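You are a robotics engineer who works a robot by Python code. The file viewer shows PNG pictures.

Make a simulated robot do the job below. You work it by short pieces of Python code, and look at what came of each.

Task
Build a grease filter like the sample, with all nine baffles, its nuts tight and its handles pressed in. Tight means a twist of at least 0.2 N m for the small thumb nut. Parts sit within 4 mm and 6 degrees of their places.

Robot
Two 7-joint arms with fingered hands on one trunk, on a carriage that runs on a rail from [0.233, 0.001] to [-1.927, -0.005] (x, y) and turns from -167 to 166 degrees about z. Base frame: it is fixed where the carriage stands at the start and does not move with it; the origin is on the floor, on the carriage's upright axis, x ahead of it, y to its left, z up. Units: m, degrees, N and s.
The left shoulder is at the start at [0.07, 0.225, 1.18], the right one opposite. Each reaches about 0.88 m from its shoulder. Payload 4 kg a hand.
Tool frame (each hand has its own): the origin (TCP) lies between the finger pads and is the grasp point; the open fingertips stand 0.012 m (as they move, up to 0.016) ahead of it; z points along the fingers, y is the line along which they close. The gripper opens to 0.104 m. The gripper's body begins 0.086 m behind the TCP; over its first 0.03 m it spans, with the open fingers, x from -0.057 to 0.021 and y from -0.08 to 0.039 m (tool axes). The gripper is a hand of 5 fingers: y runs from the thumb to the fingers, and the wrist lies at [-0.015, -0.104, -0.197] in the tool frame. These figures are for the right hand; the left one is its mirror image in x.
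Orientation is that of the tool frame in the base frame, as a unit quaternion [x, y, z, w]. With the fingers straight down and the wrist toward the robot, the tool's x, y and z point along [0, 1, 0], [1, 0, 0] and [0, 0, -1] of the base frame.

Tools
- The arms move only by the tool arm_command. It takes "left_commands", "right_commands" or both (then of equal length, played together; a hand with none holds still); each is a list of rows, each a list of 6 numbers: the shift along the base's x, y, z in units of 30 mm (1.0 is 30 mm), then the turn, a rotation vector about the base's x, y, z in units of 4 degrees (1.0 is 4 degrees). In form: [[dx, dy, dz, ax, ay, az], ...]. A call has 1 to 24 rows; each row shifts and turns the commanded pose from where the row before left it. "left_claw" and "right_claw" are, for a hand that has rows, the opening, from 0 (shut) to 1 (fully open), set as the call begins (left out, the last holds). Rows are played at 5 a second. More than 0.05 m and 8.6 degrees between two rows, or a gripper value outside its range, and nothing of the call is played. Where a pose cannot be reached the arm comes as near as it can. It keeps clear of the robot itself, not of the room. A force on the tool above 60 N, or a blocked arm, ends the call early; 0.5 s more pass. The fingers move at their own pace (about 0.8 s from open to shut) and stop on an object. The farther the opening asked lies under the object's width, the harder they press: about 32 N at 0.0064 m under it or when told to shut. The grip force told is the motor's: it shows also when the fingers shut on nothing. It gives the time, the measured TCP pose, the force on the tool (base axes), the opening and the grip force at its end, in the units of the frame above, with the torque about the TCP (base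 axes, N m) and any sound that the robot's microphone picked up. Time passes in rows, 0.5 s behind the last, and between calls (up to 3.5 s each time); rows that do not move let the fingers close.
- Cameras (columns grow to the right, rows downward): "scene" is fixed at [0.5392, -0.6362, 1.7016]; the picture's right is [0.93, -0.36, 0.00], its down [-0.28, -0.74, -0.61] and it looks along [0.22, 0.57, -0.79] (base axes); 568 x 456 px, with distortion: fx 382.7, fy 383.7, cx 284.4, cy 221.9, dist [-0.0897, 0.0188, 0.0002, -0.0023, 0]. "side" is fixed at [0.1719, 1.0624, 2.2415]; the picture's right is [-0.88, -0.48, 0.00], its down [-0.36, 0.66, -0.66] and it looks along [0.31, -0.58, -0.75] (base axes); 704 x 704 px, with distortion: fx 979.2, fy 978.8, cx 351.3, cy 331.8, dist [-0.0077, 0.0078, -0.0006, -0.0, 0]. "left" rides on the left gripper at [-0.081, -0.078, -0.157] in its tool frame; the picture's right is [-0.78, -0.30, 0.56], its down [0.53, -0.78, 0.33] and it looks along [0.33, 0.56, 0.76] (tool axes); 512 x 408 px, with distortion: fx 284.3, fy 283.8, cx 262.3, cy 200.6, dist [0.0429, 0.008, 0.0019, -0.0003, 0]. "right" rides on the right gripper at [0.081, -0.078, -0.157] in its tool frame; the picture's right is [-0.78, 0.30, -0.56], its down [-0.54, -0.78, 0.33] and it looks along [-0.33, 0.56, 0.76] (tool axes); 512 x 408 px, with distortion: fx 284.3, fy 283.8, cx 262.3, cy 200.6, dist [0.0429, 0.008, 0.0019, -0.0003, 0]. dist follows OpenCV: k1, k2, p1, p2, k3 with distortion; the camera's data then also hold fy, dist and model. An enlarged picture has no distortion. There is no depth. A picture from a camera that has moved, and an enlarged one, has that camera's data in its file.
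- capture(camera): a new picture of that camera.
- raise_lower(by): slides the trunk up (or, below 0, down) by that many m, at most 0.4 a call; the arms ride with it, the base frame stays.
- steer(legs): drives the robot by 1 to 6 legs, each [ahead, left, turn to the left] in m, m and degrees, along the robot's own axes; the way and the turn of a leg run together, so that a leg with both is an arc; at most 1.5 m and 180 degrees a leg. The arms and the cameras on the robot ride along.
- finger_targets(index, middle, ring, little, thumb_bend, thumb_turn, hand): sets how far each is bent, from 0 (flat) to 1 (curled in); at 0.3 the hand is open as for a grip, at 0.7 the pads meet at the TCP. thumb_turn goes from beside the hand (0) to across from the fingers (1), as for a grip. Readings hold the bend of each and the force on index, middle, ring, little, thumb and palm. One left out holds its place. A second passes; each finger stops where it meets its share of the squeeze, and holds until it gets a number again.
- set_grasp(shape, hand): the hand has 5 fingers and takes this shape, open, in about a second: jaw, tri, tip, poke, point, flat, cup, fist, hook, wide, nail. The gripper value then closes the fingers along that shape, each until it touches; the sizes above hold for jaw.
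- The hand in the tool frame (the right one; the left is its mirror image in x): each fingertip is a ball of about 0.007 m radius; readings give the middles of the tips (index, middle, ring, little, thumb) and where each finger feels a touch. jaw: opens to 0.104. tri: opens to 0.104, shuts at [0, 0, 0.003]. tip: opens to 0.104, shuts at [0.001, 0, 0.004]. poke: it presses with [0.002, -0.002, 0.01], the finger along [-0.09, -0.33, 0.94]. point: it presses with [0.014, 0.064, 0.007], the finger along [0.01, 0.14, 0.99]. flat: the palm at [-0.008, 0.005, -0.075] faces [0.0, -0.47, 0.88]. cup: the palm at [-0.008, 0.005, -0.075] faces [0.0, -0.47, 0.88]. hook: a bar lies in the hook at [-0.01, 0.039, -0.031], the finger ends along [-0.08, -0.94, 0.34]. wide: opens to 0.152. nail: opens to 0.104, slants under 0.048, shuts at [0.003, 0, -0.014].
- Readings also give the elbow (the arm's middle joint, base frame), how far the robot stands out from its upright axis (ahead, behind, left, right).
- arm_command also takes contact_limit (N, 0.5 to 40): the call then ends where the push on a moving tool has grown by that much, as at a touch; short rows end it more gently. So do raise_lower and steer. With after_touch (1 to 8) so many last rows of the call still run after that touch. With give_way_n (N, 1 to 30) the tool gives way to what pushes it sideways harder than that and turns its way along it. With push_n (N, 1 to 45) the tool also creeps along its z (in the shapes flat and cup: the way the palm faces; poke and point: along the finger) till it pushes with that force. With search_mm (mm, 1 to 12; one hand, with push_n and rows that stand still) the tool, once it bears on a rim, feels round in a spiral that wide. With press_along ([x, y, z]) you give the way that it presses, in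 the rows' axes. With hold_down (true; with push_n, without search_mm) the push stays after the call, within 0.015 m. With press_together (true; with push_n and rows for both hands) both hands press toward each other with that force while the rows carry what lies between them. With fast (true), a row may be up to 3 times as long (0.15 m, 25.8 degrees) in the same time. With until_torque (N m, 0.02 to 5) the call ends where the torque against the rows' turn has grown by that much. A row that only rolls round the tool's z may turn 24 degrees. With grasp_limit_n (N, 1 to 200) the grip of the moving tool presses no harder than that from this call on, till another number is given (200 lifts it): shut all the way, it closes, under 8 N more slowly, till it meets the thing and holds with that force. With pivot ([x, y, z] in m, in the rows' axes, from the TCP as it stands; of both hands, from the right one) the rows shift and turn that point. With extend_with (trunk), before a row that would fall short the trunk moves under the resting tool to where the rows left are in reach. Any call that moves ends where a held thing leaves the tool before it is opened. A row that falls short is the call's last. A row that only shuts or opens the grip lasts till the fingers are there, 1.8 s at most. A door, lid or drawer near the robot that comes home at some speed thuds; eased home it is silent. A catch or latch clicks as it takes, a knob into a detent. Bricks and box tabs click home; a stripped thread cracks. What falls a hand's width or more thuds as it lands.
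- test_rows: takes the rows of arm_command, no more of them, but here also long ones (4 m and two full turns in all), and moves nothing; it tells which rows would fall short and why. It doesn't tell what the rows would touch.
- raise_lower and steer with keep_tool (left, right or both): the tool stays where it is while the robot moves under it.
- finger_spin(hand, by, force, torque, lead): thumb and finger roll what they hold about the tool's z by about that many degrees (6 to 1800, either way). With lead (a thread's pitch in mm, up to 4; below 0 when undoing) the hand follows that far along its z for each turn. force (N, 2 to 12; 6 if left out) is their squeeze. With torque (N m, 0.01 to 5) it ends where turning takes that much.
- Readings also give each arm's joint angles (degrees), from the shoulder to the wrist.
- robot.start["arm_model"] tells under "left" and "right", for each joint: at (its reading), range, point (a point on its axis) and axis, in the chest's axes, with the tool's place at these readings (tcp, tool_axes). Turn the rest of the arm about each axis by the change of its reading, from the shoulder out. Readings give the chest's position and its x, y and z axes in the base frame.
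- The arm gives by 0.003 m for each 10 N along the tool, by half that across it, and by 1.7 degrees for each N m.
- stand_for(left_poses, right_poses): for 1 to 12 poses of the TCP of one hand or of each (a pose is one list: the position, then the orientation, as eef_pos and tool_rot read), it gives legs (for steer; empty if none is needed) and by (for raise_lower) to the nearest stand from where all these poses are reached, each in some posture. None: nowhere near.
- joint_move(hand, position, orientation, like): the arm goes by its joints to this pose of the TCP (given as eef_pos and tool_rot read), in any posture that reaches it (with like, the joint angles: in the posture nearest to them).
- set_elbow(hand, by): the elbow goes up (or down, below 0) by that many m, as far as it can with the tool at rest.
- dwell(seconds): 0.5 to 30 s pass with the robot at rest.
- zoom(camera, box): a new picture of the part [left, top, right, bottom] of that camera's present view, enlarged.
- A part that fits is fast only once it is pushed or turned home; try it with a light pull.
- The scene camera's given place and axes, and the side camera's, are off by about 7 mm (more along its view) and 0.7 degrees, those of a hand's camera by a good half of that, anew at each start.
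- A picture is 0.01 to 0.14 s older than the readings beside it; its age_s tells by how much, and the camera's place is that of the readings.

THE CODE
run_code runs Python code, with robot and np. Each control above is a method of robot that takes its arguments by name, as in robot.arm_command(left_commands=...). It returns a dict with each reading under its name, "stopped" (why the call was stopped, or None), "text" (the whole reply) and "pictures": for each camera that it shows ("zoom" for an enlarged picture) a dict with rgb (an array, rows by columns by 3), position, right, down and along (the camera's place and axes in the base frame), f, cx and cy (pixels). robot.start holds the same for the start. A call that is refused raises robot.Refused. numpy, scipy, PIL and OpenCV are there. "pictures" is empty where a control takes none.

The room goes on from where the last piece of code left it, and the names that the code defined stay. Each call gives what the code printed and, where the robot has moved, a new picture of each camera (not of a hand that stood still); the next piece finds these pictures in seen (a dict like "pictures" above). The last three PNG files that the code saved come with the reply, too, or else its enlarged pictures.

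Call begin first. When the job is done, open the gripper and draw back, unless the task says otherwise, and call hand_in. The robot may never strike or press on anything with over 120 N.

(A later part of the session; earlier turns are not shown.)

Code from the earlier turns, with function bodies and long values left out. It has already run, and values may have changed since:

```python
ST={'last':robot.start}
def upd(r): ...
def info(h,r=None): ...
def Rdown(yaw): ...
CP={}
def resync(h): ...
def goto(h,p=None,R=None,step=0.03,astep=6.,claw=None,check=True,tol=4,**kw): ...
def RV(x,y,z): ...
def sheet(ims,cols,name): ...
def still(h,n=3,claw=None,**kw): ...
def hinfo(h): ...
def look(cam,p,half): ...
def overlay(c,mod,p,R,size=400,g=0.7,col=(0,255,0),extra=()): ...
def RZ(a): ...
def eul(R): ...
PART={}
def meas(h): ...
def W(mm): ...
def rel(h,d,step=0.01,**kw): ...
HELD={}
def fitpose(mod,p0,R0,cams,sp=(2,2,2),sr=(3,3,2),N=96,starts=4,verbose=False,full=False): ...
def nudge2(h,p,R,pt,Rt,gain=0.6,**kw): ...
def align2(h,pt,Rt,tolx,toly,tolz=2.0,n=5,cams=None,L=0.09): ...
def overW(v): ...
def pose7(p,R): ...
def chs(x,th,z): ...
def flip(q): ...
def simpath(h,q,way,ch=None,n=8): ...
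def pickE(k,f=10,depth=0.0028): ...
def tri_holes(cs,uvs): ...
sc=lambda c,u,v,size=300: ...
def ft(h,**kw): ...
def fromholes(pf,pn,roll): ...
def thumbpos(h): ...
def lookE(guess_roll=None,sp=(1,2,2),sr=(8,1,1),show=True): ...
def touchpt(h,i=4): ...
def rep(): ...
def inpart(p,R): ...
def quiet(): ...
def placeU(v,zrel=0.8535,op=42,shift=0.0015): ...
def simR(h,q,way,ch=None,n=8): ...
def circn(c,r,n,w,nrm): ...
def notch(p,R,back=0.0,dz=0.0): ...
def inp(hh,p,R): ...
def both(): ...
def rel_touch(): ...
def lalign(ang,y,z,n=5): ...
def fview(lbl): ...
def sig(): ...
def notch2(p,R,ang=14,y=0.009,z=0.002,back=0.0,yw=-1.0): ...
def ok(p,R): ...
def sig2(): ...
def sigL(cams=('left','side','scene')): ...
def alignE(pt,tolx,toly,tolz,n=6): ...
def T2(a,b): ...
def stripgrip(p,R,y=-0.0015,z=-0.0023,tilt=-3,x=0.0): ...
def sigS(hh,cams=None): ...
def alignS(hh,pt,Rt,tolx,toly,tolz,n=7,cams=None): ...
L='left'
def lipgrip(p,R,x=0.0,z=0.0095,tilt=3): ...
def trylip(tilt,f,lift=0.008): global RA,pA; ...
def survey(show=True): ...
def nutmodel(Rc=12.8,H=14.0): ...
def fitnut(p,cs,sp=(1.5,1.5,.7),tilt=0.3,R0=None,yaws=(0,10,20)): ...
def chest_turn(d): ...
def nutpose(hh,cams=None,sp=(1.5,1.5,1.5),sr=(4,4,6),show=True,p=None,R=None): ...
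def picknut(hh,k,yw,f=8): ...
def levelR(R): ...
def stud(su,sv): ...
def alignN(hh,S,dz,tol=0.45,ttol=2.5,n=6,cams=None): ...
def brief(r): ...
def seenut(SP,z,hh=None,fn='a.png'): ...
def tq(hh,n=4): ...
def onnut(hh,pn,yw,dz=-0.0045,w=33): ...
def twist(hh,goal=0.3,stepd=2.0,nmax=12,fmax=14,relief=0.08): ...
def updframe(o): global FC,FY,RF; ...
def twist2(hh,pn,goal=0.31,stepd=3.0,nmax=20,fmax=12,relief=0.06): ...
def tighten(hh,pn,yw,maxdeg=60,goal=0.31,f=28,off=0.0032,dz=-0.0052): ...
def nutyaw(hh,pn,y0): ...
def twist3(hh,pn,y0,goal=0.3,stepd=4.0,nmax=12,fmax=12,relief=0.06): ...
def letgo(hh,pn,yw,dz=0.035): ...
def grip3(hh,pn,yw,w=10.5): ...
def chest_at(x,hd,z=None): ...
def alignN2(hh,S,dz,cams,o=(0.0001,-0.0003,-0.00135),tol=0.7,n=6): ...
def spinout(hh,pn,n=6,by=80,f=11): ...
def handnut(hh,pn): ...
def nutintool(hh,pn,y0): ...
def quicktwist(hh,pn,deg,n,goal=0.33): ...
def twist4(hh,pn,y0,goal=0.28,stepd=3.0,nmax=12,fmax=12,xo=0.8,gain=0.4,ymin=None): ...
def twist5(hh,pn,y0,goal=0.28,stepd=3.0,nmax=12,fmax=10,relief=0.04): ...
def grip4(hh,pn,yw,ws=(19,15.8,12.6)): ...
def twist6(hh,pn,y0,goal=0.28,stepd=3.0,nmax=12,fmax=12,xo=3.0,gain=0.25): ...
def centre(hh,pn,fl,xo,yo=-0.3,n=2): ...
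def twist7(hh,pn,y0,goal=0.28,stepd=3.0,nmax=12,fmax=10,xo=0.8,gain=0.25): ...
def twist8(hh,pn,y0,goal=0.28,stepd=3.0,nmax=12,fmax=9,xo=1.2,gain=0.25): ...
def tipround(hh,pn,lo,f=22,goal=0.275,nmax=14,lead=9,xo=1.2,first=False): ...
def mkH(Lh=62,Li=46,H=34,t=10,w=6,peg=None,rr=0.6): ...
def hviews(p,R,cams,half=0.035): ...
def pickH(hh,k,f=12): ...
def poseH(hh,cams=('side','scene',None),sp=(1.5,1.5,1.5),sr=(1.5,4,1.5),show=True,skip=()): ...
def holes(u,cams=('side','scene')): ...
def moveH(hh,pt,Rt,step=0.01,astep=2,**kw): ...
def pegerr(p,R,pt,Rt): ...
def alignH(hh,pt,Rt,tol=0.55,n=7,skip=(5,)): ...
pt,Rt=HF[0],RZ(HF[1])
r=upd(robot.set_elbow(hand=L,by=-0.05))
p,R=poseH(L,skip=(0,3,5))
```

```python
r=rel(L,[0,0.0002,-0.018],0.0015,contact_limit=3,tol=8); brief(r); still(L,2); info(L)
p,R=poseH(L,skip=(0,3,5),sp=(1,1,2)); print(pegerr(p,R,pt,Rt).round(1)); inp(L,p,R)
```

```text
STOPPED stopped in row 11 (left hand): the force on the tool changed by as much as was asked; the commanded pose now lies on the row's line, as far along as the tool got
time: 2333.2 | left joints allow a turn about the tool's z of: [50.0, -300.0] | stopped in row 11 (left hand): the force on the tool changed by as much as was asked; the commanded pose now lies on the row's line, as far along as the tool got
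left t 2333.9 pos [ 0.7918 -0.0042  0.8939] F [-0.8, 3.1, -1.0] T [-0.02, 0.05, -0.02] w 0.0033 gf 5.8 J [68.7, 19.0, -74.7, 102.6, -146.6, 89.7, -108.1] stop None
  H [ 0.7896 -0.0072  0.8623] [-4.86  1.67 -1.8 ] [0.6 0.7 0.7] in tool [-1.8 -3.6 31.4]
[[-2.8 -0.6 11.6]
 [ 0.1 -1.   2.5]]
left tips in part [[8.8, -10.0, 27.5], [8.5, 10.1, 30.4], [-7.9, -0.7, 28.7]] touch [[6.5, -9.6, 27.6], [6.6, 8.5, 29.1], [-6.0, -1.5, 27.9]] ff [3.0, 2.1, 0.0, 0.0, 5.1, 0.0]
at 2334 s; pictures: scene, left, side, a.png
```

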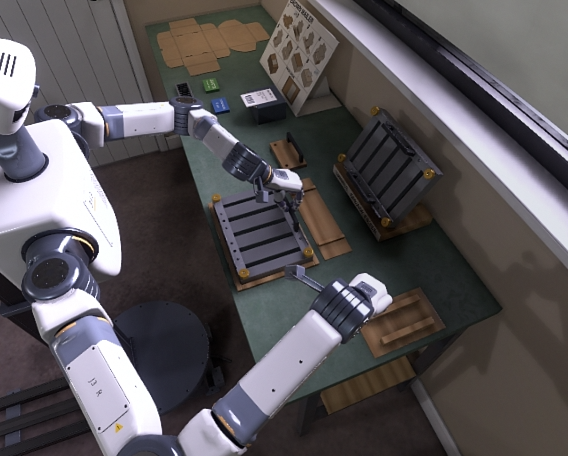

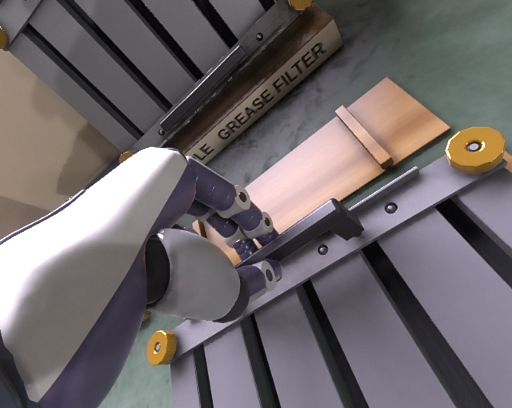

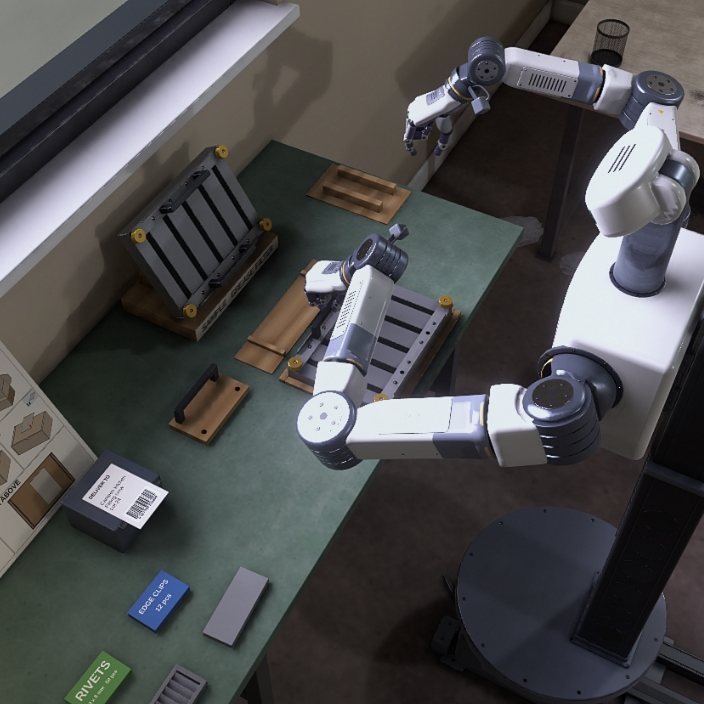

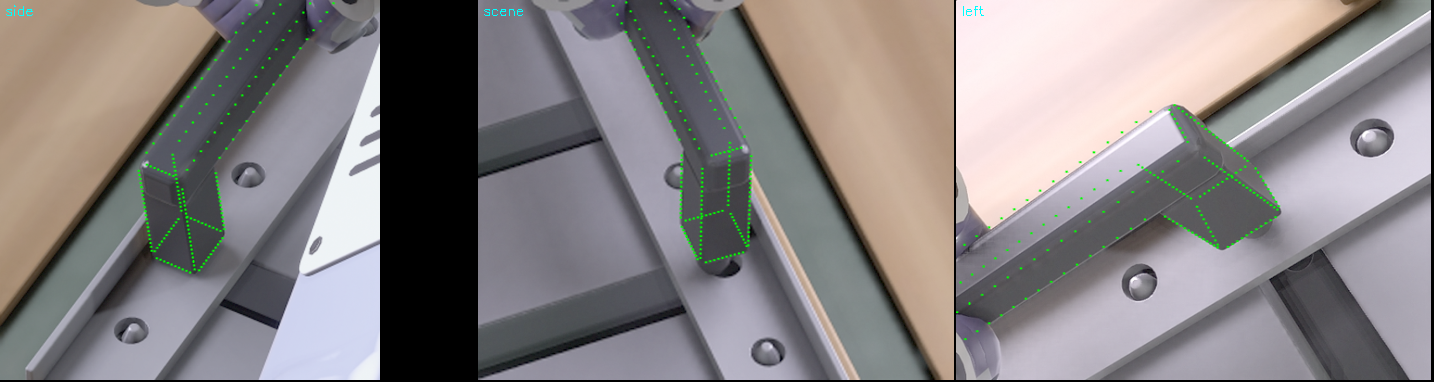

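```python
rel(L,[0,0,0.0025],0.0015,tol=8); still(L,2)
for i in range(4):
    p,R=poseH(L,skip=(0,3,5),sp=(1,1,1.5),show=False); e=pegerr(p,R,pt,Rt); print(e.round(1).tolist(),tq(L,1))
    if abs(e[0,0])<0.6 or e[0,2]<8: break
    piv=pt+Rt.apply([0,0.054,0.0]); dR=RZ(np.degrees(-e[0,0]/108)*0.9)
    goto(L,piv+dR.apply(CP[L][0]-piv),dR*CP[L][1],step=0.001,astep=0.6,check=False,tol=8); still(L,2)
p,R=poseH(L,skip=(0,3,5),sp=(1,1,1.5)); print(pegerr(p,R,pt,Rt).round(1))
```

```text
H [ 0.7903 -0.008   0.8646] [-2.38 -1.08 -0.19] [0.6 0.7 0.6] in tool [-1.2 -2.5 32.4]
[[-0.3, -1.1, 11.5], [-0.1, -1.2, 7.0]] (array([ 0.02,  0.01, -0.02]), array([-0.3,  1. ,  0.9]))
  H [ 0.7903 -0.0078  0.8646] [-2.03 -1.09 -0.05] [0.6 0.7 0.6] in tool [-1.1 -2.5 32.4]
[[-0.2 -0.9 11.2]
 [-0.2 -0.9  7.4]]
at 2335 s; pictures: scene, side, a.png
```

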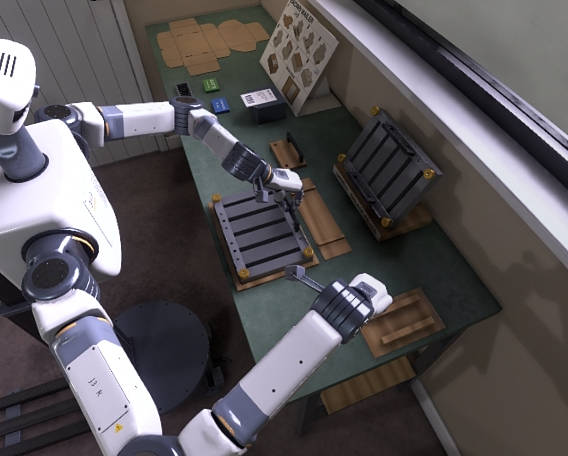

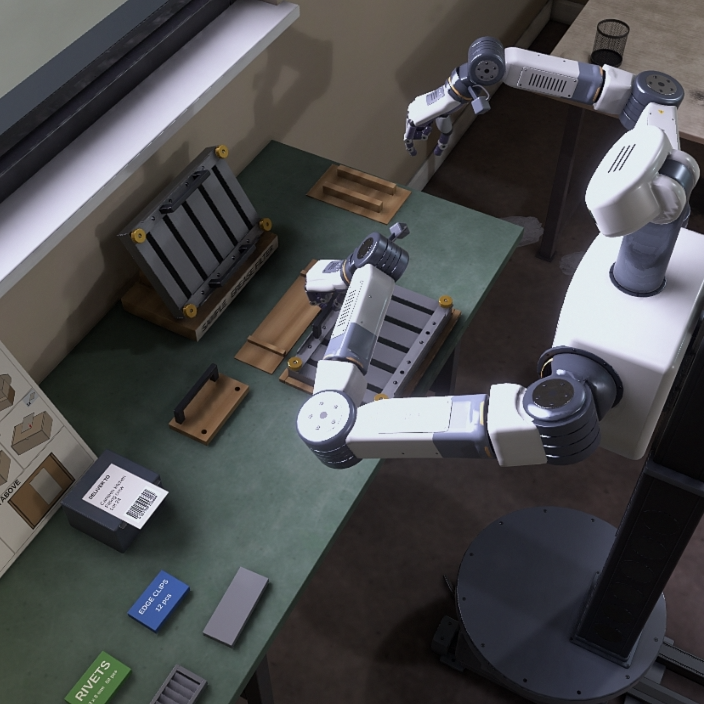

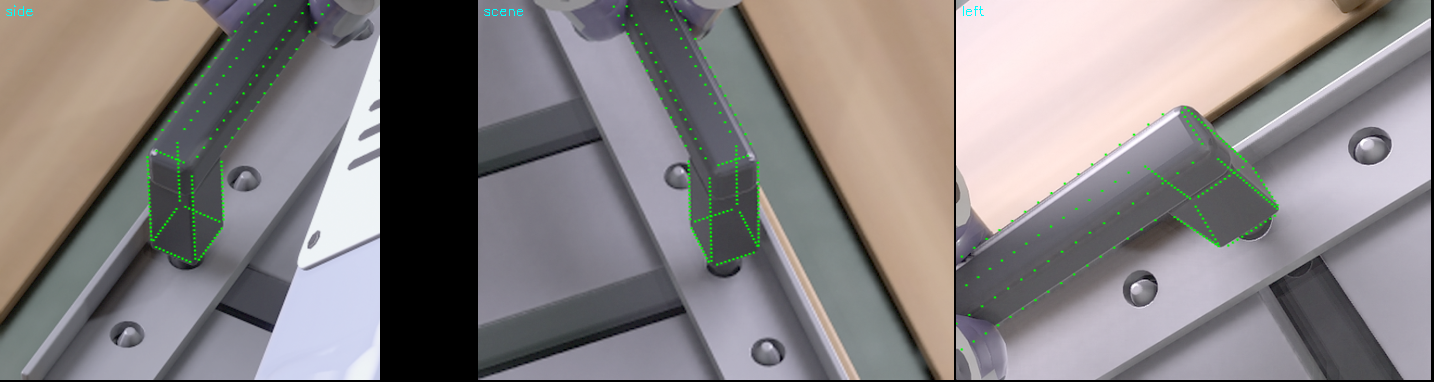

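```python
dR=RV(1.5,0,0); piv=p+R.apply([0,0,-0.005])
goto(L,piv+[0.0002,0.001,0]+dR.apply(CP[L][0]-piv),dR*CP[L][1],step=0.001,astep=0.6,check=False,tol=8); still(L,2)
for i in range(3):
    p,R=poseH(L,skip=(0,3,5),sp=(1,1,1.5),show=False); e=pegerr(p,R,pt,Rt); print(e.round(1).tolist(),tq(L,1))
    if abs(e[0,0])>1.5 or e[:,2].max()<3: break
    r=rel(L,[0,0,-0.0035],0.0012,contact_limit=4,tol=8); still(L,2)
    if r['stopped']: break
p,R=poseH(L,skip=(0,3,5),sp=(1,1,1.5)); print(pegerr(p,R,pt,Rt).round(1),tq(L,2))
```

```text
H [ 0.7911 -0.0075  0.8638] [-1.55 -0.78  0.41] [0.7 0.7 0.6] in tool [-1.6 -2.7 31.6]
[[1.0, -0.5, 10.0], [0.0, -0.6, 7.0]] (array([-0.03, -0.01, -0.03]), array([-0.1,  0.4, -0.7]))
  H [ 0.7908 -0.0064  0.8599] [ 0.26 -0.71  0.38] [0.7 0.7 0.7] in tool [-1.1 -2.3 31.9]
[[0.6, 0.8, 4.4], [-0.3, 0.8, 4.8]] (array([ 0.  , -0.01, -0.02]), array([ 0.4, -0.3,  0.1]))
  H [ 0.7911 -0.0079  0.8557] [-0.91 -0.81 -0.26] [0.7 0.7 0.7] in tool [-1.2 -2.4 32.2]
[[0.3, -0.9, 1.2], [0.6, -0.9, -0.5]] (array([-0.03,  0.01,  0.  ]), array([-0.4, -0.3, -0.1]))
  H [ 0.791  -0.0081  0.8561] [-1.59 -0.81 -0.33] [0.7 0.7 0.6] in tool [-1.4 -2.5 31.7]
[[ 0.2 -1.1  2.3]
 [ 0.6 -1.2 -0.6]] (array([ 0.02 , -0.01 ,  0.005]), array([-0.8,  0.2, -0.5]))
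at 2341 s; pictures: scene, left, side, a.png
```

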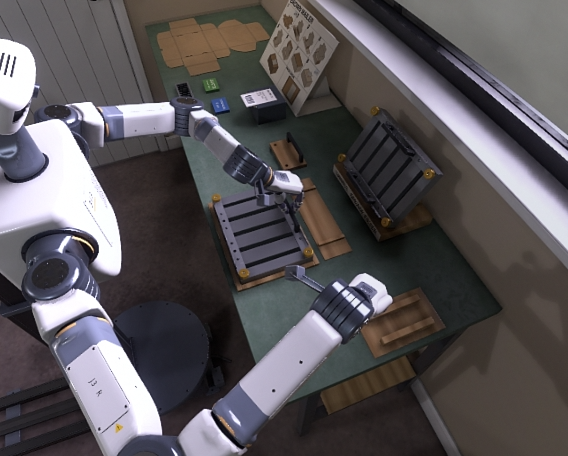

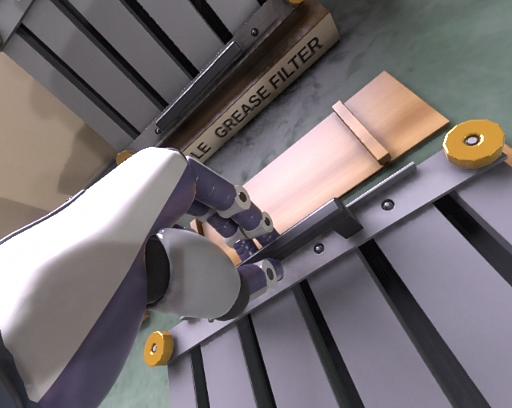

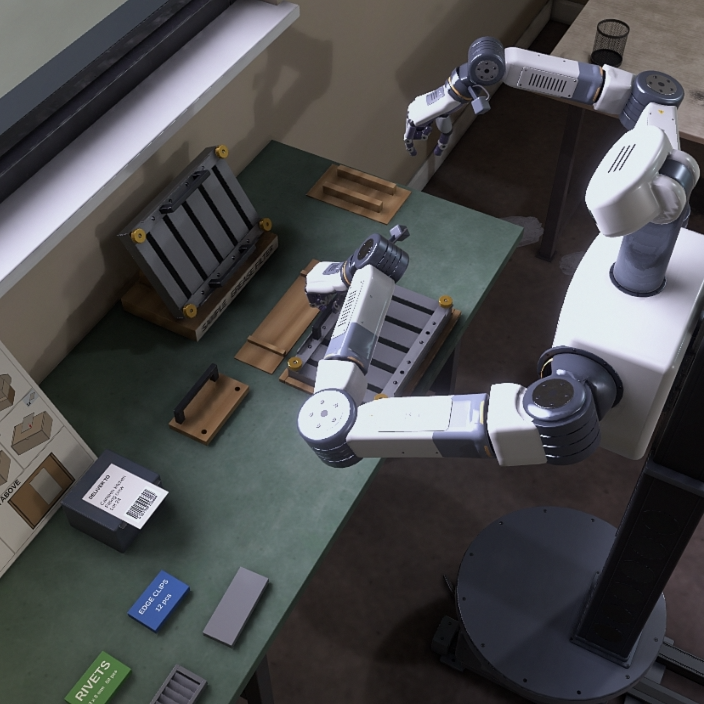

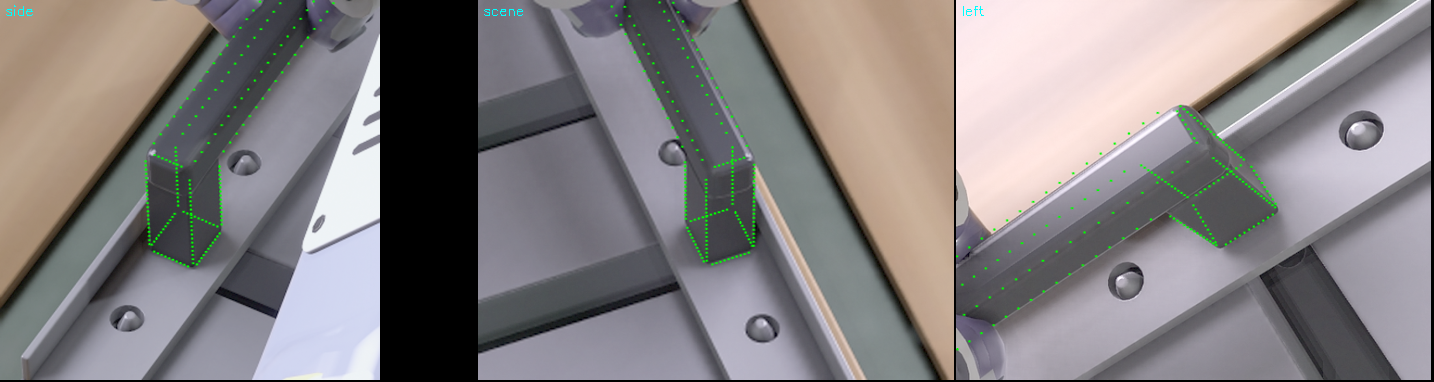

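```python
r=rel(L,[0,0,-0.003],0.001,contact_limit=2.5,tol=8); brief(r); print(tq(L,2))
r=still(L,5,W(26)); brief(r); resync(L); rel(L,[0,0,0.035],0.008,contact_limit=5,tol=8); goto(L,[0.80,0.16,0.99],Rdown(0),step=0.02,tol=8); still(L,2); info(L); print(ST['last']['left_elbow'])
def fitH(pt,Rt,cams=('side','scene'),fn='a.png',z=0.001):
    cs=hviews(pt,Rt,cams,0.03); p,R,q=fitpose('H',pt+[0,0,z],Rt,cs,(1,1,1.2),(1,2,0.5),full=True); print('  H',p,eul(R),q.round(1)); print(pegerr(p,R,pt,Rt).round(1).tolist())
    sheet([overlay(c,'H',p,R,380,g=0.55) for c in cs],4 if len(cs)<=4 else 3,fn); return p,R
p,R=fitH(pt,Rt)
```

```text
STOPPED stopped in row 4 (left hand): the force on the tool changed by as much as was asked; the commanded pose now lies on the row's line, as far along as the tool got
time: 2342.6 | left joints allow a turn about the tool's z of: [50.0, -300.0] | stopped in row 4 (left hand): the force on the tool changed by as much as was asked; the commanded pose now lies on the row's line, as far along as the tool got
(array([ 0.025,  0.015, -0.015]), array([-0.3,  0.1,  0.5]))
time: 2345.1 | left joints allow a turn about the tool's z of: [50.0, -300.0]
left t 2349.7 pos [0.7995 0.1592 0.9897] F [0.6, -0.7, -0.1] T [-0.01, -0.02, 0.0] w 0.0268 gf 0.2 J [75.4, 41.4, -63.5, 110.2, -128.2, 91.3, -121.6] stop None
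[0.5542, 0.4417, 1.084]
  H [ 0.7912 -0.0066  0.8552] [-0.25 -1.12 -0.02] [0.4 0.1 0.8 0.6]
[[0.7, 0.5, 0.2], [0.6, 0.5, -0.3]]
at 2350 s; pictures: scene, left, side, a.png
```

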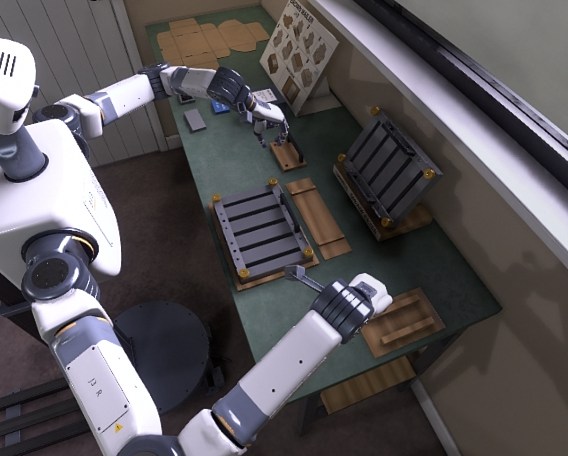

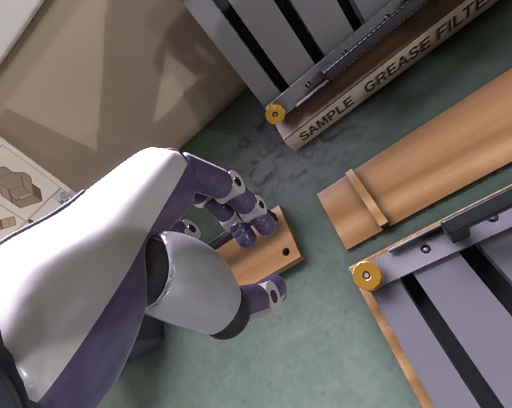

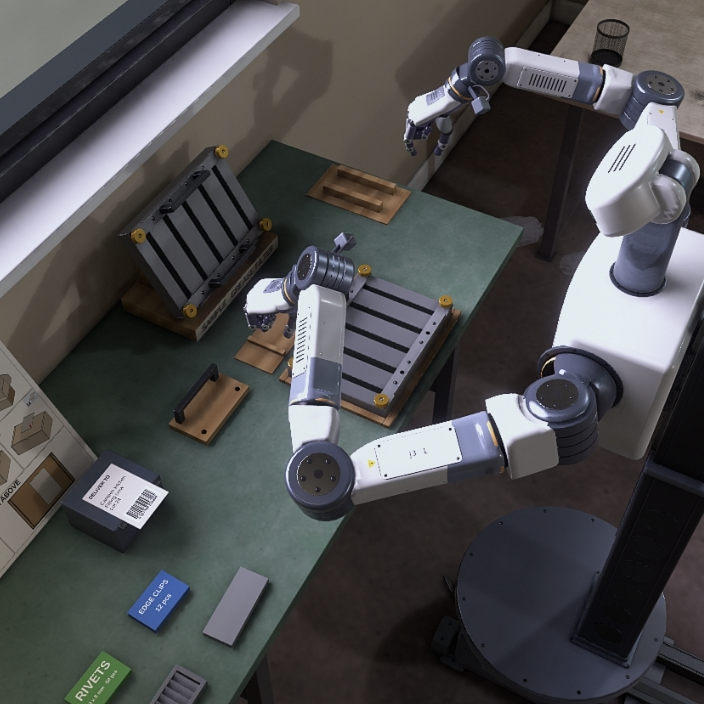

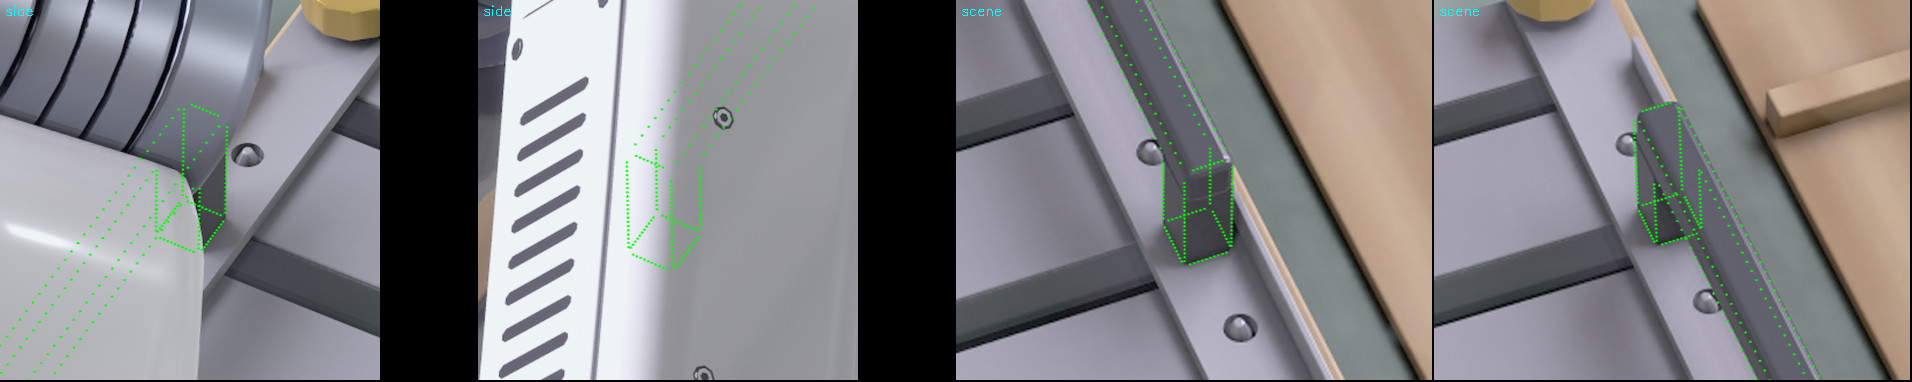

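```python
HN=holes(-0.088)
p1,R1=PART['H1']; goto(L,p1+[0,0,0.09],Rdown(0),step=0.02,tol=8)
cs=hviews(p1,R1,['side','scene',L]); cs=[c for i,c in enumerate(cs) if i in(1,2,4)]; p1,R1,q=fitpose('H',p1,R1,cs,(1,1,.3),(.3,1,.5),full=True); print(p1,eul(R1),q.round(1))
pickH(L,'H1',f=7); still(L,2); p,R=poseH(L,skip=(0,3,5)); inp(L,p,R); hinfo(L)
```

```text
-1  si(-0.9,-0.7|1.3) sc(-0.8,-0.8|1.3)
1  si(-0.6,-0.7|1.3) sc(-0.6,-0.9|1.3)
ctr [ 0.6134 -0.0081  0.8553] yaw 0.02 span 107.9
[0.9152 0.2627 0.835 ] [ 0.48 -0.08  0.42] [0.9 0.7 0.6]
(array([-0.683 ,  0.7245,  0.5203]), array([0.0059, 0.4071, 0.2975]))
hand-cam offset [-0.  -0.1  0.1] [0.6608]
left tips in part [[19.5, -9.1, 27.8], [20.3, 8.8, 28.3], [-20.7, 0.5, 29.1]] touch [None, None, None] ff [0.1, 0.0, 0.1, 0.0, 0.0, 0.0]
left tips in part [[11.1, -7.1, 27.6], [10.2, 9.6, 27.9], [-12.1, 0.2, 28.8]] touch [[5.6, -8.2, 27.4], [6.1, 10.0, 28.8], [-6.4, -0.1, 29.3]] ff [3.7, 2.5, 0.0, 0.1, 6.2, 0.0]
(array([ 0.003,  0.   , -0.003]), array([ 0.1, -0.2, -0.4]))
(array([ 0.   , -0.03 ,  0.035]), array([-0.2, -0.2,  0.2])) None
(array([-0.015, -0.015, -0.01 ]), array([-0.4, -0.5, -0.3])) None
(array([0.015, 0.005, 0.01 ]), array([ 0.2, -0.5, -0.6])) None
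(array([-0.01 , -0.005,  0.015]), array([-0.2,  0.2, -0.2])) None
  H [0.9147 0.2621 0.8552] [-1.15 -1.44 -2.33] [0.8 0.6 0.7] in tool [ 0.1 -0.8 32.2]
left tips in part [[12.0, -8.6, 27.2], [10.8, 9.1, 28.1], [-11.6, -0.4, 29.7]] touch [[6.2, -8.2, 27.7], [6.0, 10.1, 29.7], [-6.0, -1.2, 29.4]] ff [3.3, 2.3, 0.1, 0.0, 5.6, 0.0]
tri w 0.01 gf 7.4 bend [0.69, 0.68, 1.0, 1.0, 0.66, 1.0] ff [3.3, 2.3, 0.1, 0.0, 5.6, 0.0] tips [[-8.4, 10.0, 4.5], [9.3, 9.6, 4.0], [24.9, -4.2, -66.1], [37.1, -4.9, -71.3], [0.9, -13.3, 2.9]]
at 2368 s; pictures: scene, left, side, a.png
```

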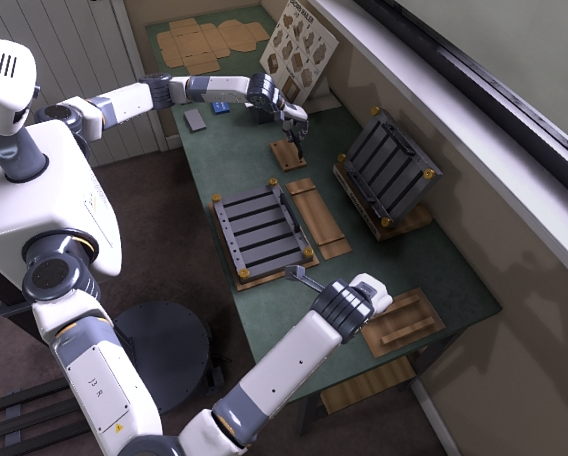

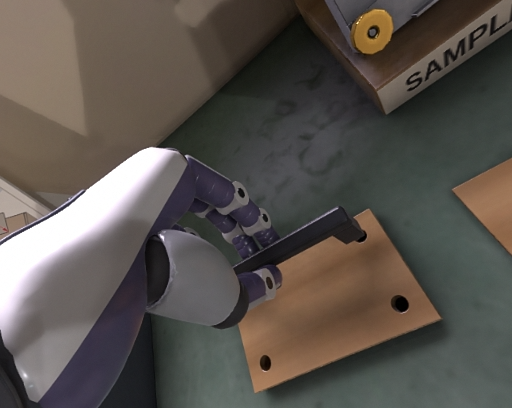

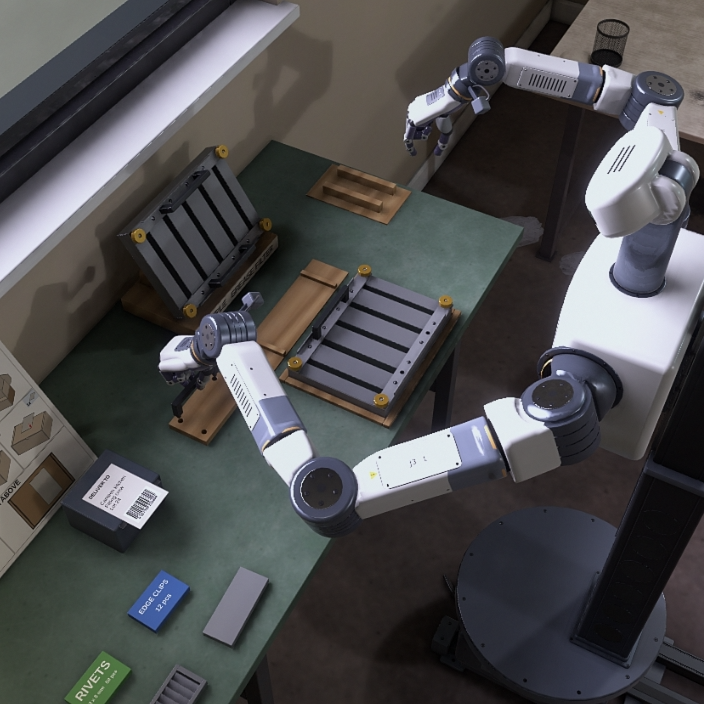

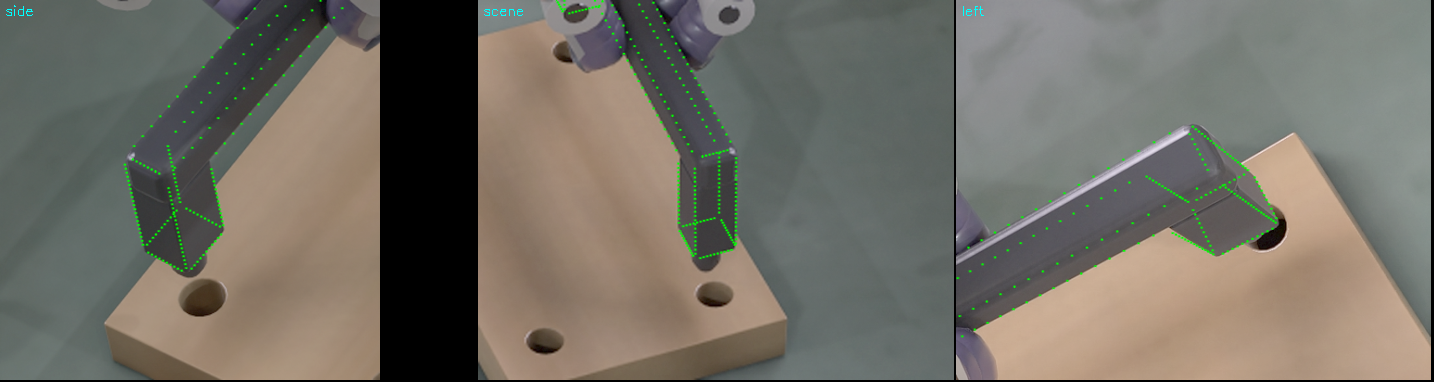

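```python
pt,Rt=HN[0],RZ(HN[1])
rel(L,[0,0,0.06],0.012,tol=8); moveH(L,np.array([0.72,0.2,0.92]),Rt,0.02); info(L)
moveH(L,pt+[0,0,0.06],Rt,0.02); moveH(L,pt+[0,0,0.03],Rt,0.008); still(L,2); info(L); print(ST['last']['left_elbow']); hinfo(L)
p,R=poseH(L,skip=(5,))
```

```text
left t 2372.2 pos [0.7219 0.2004 0.9489] F [-0.2, 0.9, -0.8] T [0.0, -0.02, 0.0] w 0.0086 gf 6.6 J [68.0, 53.0, -62.6, 126.4, -128.8, 93.1, -114.3] stop None
left t 2376.8 pos [ 0.614  -0.0091  0.9173] F [0.1, 0.4, -1.0] T [0.0, -0.02, 0.01] w 0.0086 gf 7.4 J [94.4, 14.5, -98.9, 128.4, -122.5, 98.1, -64.3] stop None
[0.6205, 0.2939, 1.1668]
tri w 0.0086 gf 7.4 bend [0.69, 0.68, 1.0, 1.0, 0.66, 1.0] ff [3.9, 2.2, 0.0, 0.0, 6.3, 0.0] tips [[-8.4, 10.0, 4.5], [9.6, 10.1, 2.5], [24.9, -4.2, -66.1], [37.1, -4.9, -71.3], [0.9, -13.3, 2.9]]
  H [ 0.6136 -0.008   0.8845] [ 2.43 -0.13  0.6 ] [0.3 0.1 0.8 0.4 0.8] in tool [-0.1 -0.1 32.7]
at 2377 s; pictures: scene, left, side, a.png
```

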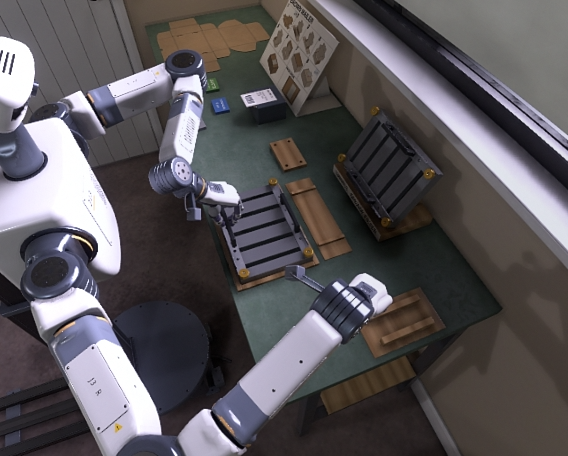

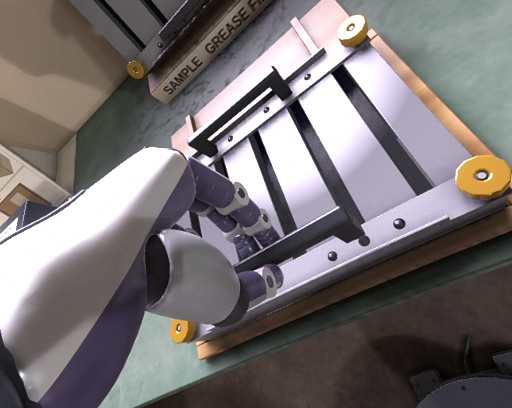

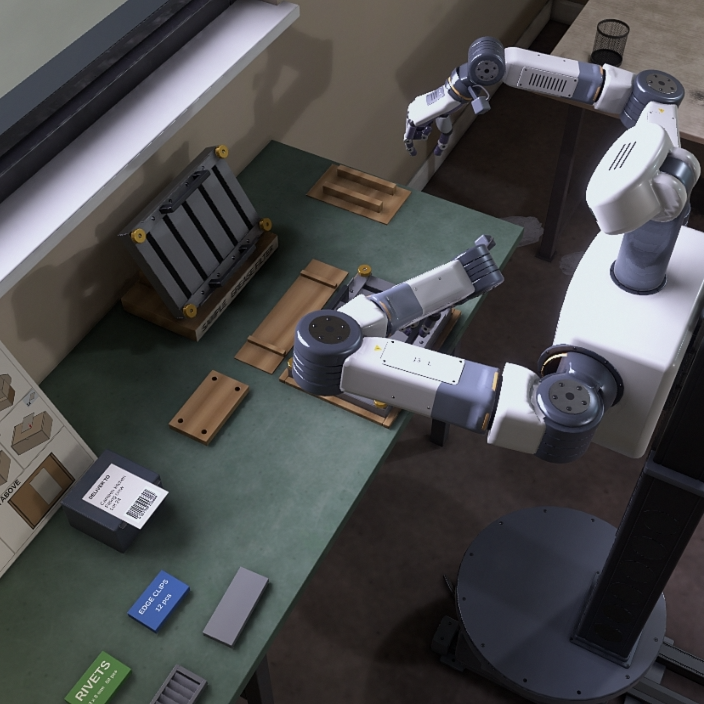

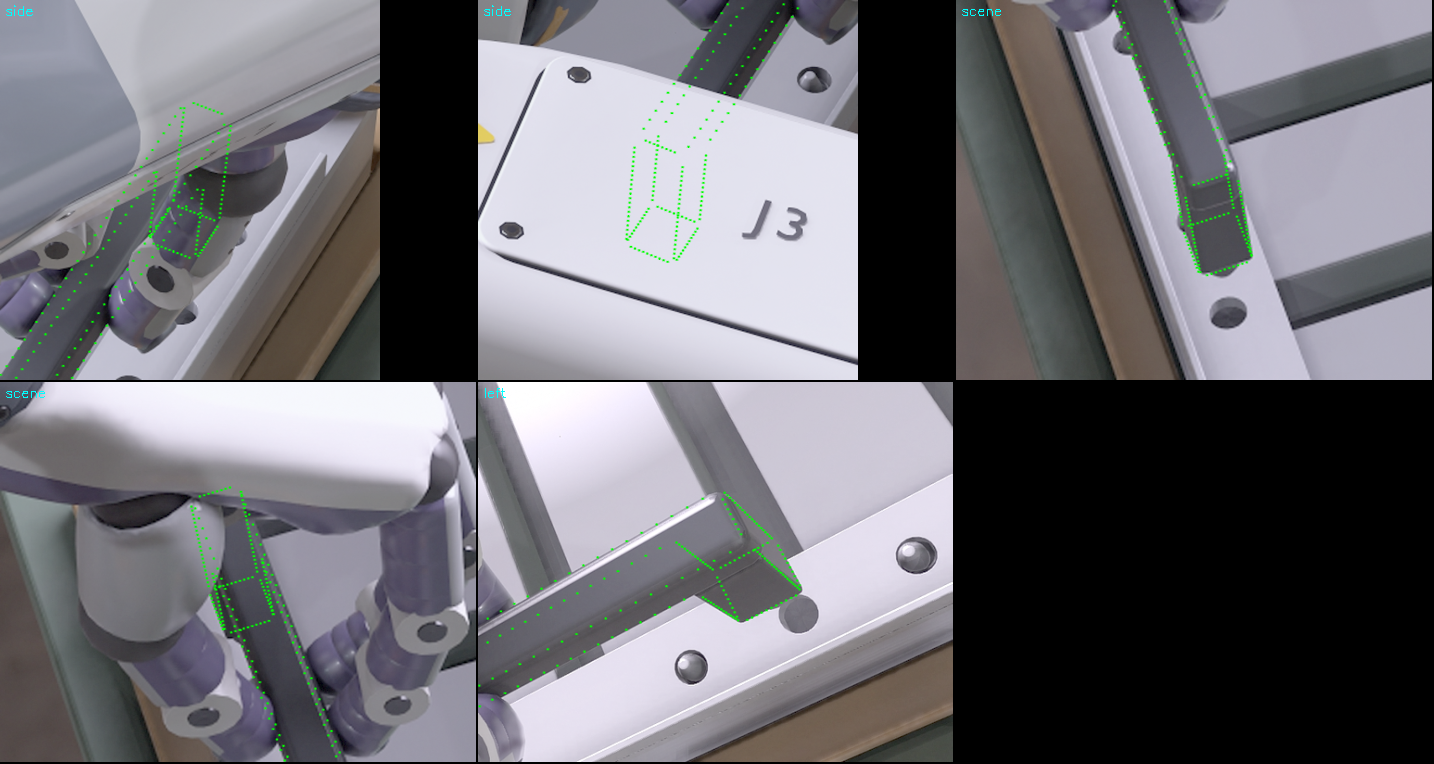

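```python
r=upd(robot.set_elbow(hand=L,by=-0.10)); print(r['left_elbow'],r['stopped']); info(L); resync(L); still(L,2)
p,R=poseH(L,skip=(0,5),sr=(2,3,1.5)); print(pegerr(p,R,pt,Rt).round(1))
```

```text
[0.6158, 0.2986, 1.0716] None
left t 2378.0 pos [ 0.6143 -0.0091  0.9174] F [0.2, -0.3, -0.3] T [-0.01, -0.05, 0.03] w 0.0086 gf 7.1 J [77.9, 15.1, -84.7, 128.5, -131.8, 112.3, -75.3] stop None
  H [ 0.6134 -0.0081  0.8848] [2.3  0.01 0.75] [0.8 0.9 0.4 0.9] in tool [-0.2 -0.4 32.5]
[[ 0.7  0.5 27.4]
 [-0.7  0.4 31.7]]
at 2379 s; pictures: scene, side, a.png
```

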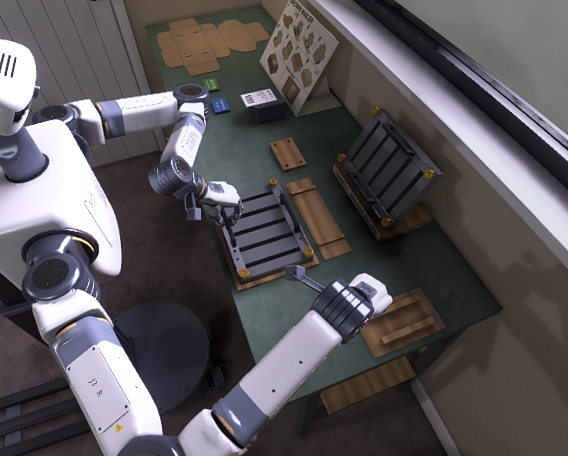

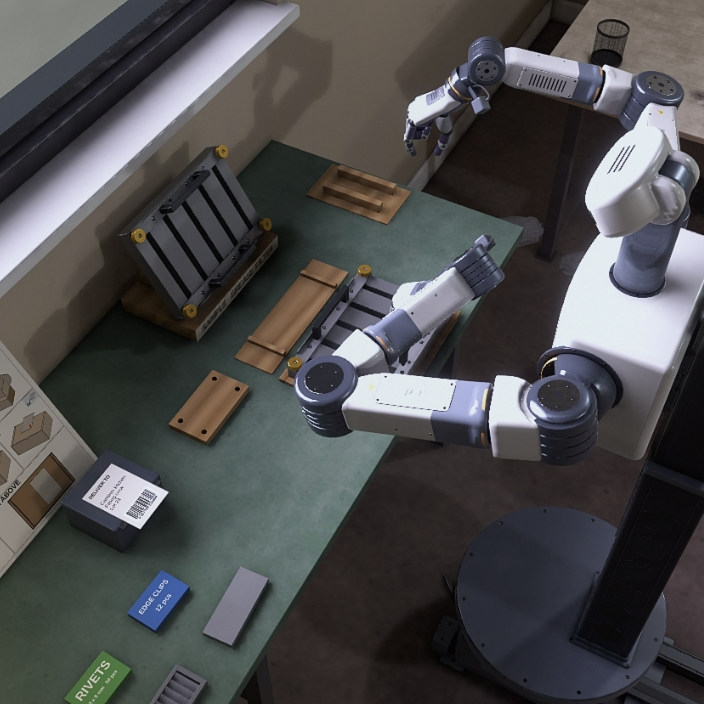

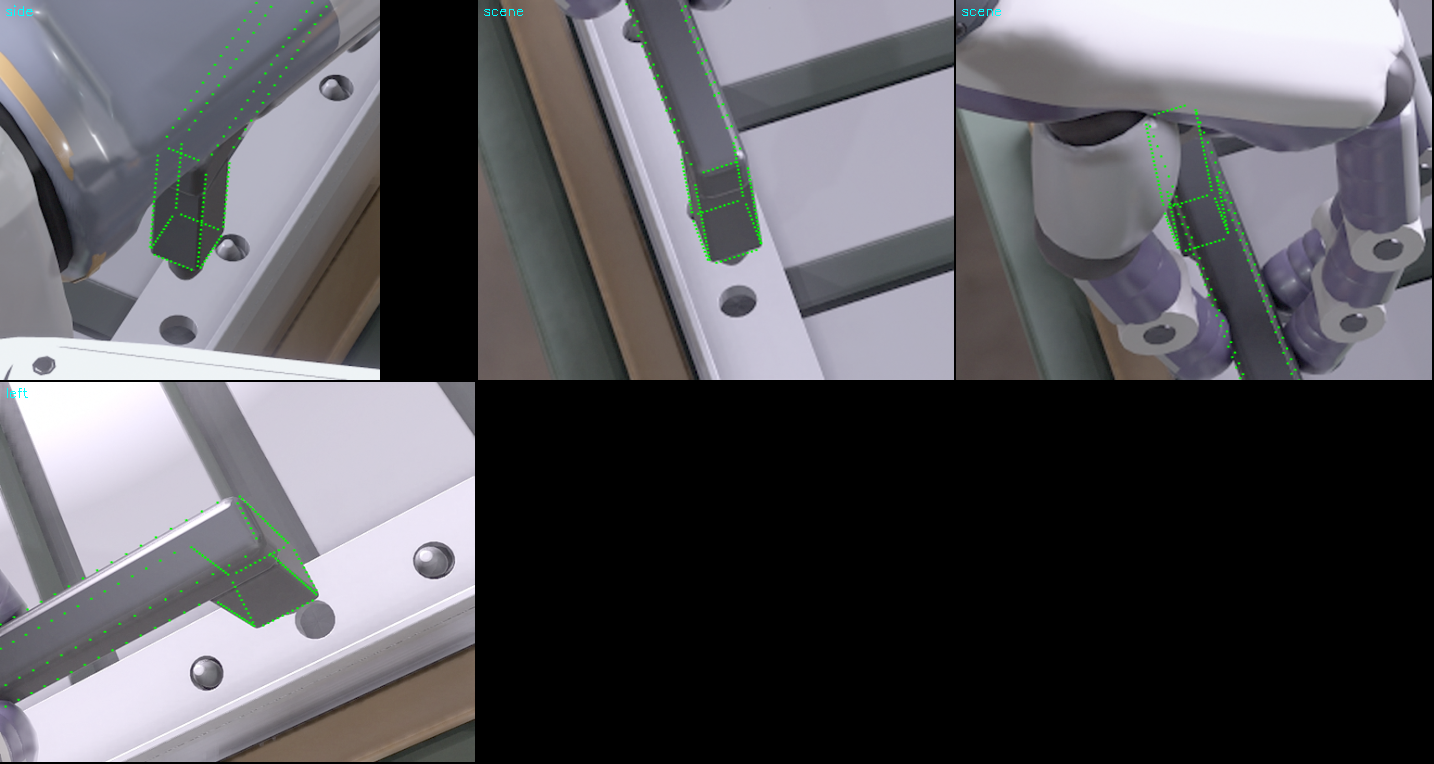

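```python
p,R=alignH(L,pt+[0,0,0.015],Rt,skip=(0,3,5),n=4,tol=0.7)
for i in range(7):
    p,R=poseH(L,skip=(0,3,5),sp=(1,1,1.2),sr=(1,2,1),show=False); e=pegerr(p,R,pt,Rt); print(e.round(1).tolist(),tq(L,1))
    if e[:,2].mean()<2.0 or abs(e[0,2]-e[1,2])>5: break
    if np.abs(e[:,:2]).max()>1.3 and e[:,2].max()>9:
        dR=RZ(-0.7*(eul(R)[2]-eul(Rt)[2])); piv=p; d=-0.7*e.mean(0)/1000*[1,1,0]
        goto(L,piv+d+dR.apply(CP[L][0]-piv),dR*CP[L][1],step=0.001,astep=0.6,check=False,tol=8); still(L,2); continue
    r=rel(L,[0,0,-0.0035],0.0012,contact_limit=3,tol=8); still(L,2)
    if r['stopped']: break
p,R=poseH(L,skip=(0,3,5),sp=(1,1,1.5)); print(pegerr(p,R,pt,Rt).round(1),tq(L,2))
```

```text
H [ 0.6134 -0.008   0.8849] [2.36 0.01 0.78] [0.8 0.9 0.9] in tool [-0.1 -0.4 32.5]
   peg err [[0.7, 0.5, 12.3], [-0.7, 0.4, 16.8]]
  H [ 0.613  -0.0087  0.8705] [-0.83  0.2   0.1 ] [0.9 0.8 1. ] in tool [-0.3 -0.3 33. ]
   peg err [[-0.4, -0.6, 1.0], [-0.5, -0.7, -0.5]]
  H [ 0.6133 -0.0084  0.8706] [-0.21  0.04  0.12] [1.  0.8 1. ] in tool [-0.3 -0.4 32.7]
   peg err [[-0.0, -0.2, 0.5], [-0.2, -0.2, 0.1]]
  H [ 0.6133 -0.0084  0.8706] [-0.21  0.06  0.11] [1.  0.8 0.9] in tool [-0.3 -0.4 32.7]
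[[-0.0, -0.2, 15.5], [-0.2, -0.2, 15.1]] (array([ 0.03,  0.01, -0.02]), array([ 0. ,  0. , -0.6]))
  H [ 0.6137 -0.0082  0.8666] [ 0.92 -0.74 -0.73] [0.4 0.7 0.9] in tool [-0.1  0.4 33. ]
[[-0.3, 0.1, 10.4], [1.1, 0.1, 12.1]] (array([ 0.  , -0.04, -0.01]), array([ 1. ,  0. , -0.2]))
  H [ 0.6142 -0.0097  0.8644] [ 1.02 -1.04 -0.42] [0.3 0.6 0.9] in tool [-0.3 -1.  31.9]
[[0.5, -1.4, 8.1], [1.3, -1.4, 10.0]] (array([ 0.03, -0.03,  0.03]), array([ 0.2, -0.2, -0.4]))
  H [ 0.6128 -0.0069  0.8637] [ 0.62  0.75 -0.2 ] [0.4 0.8 0.9] in tool [-0.  -0.4 33.2]
[[-1.0, 1.4, 7.9], [-0.6, 1.4, 9.0]] (array([ 0.  , -0.04, -0.02]), array([ 0.6, -0.4, -0.5]))
  H [ 0.6141 -0.0077  0.8644] [ 1.38 -1.52 -0.14] [0.3 0.7 0.9] in tool [ 0.3 -1.  32.1]
[[0.8, 0.6, 7.8], [1.0, 0.6, 10.4]] (array([-0.03, -0.01, -0.01]), array([0.8, 0.4, 0.8]))
  H [ 0.6136 -0.0083  0.8601] [ 0.84  0.05 -0.06] [0.3 0.8 0.9] in tool [ 0.2 -1.  32.5]
[[0.1, 0.0, 4.1], [0.2, 0.0, 5.6]] (array([-0.01,  0.02,  0.02]), array([ 1.1,  0.3, -0.3]))
  H [ 0.6134 -0.0079  0.8562] [0.72 0.94 0.09] [0.3 0.9 0.9] in tool [ 0.1 -1.3 32.9]
[[-0.1, 0.3, 0.3], [-0.3, 0.3, 1.6]] (array([ 0.01,  0.01, -0.01]), array([ 0.3, -0.4, -0.6]))
  H [ 0.6134 -0.0079  0.8563] [0.73 0.93 0.1 ] [0.3 0.9 0.9] in tool [ 0.1 -1.3 32.9]
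[[-0.1  0.3  0.3]
 [-0.3  0.3  1.6]] (array([ 0.025, -0.025,  0.005]), array([ 1.3, -0.5, -0.1]))
at 2393 s; pictures: scene, left, side, a.png
```

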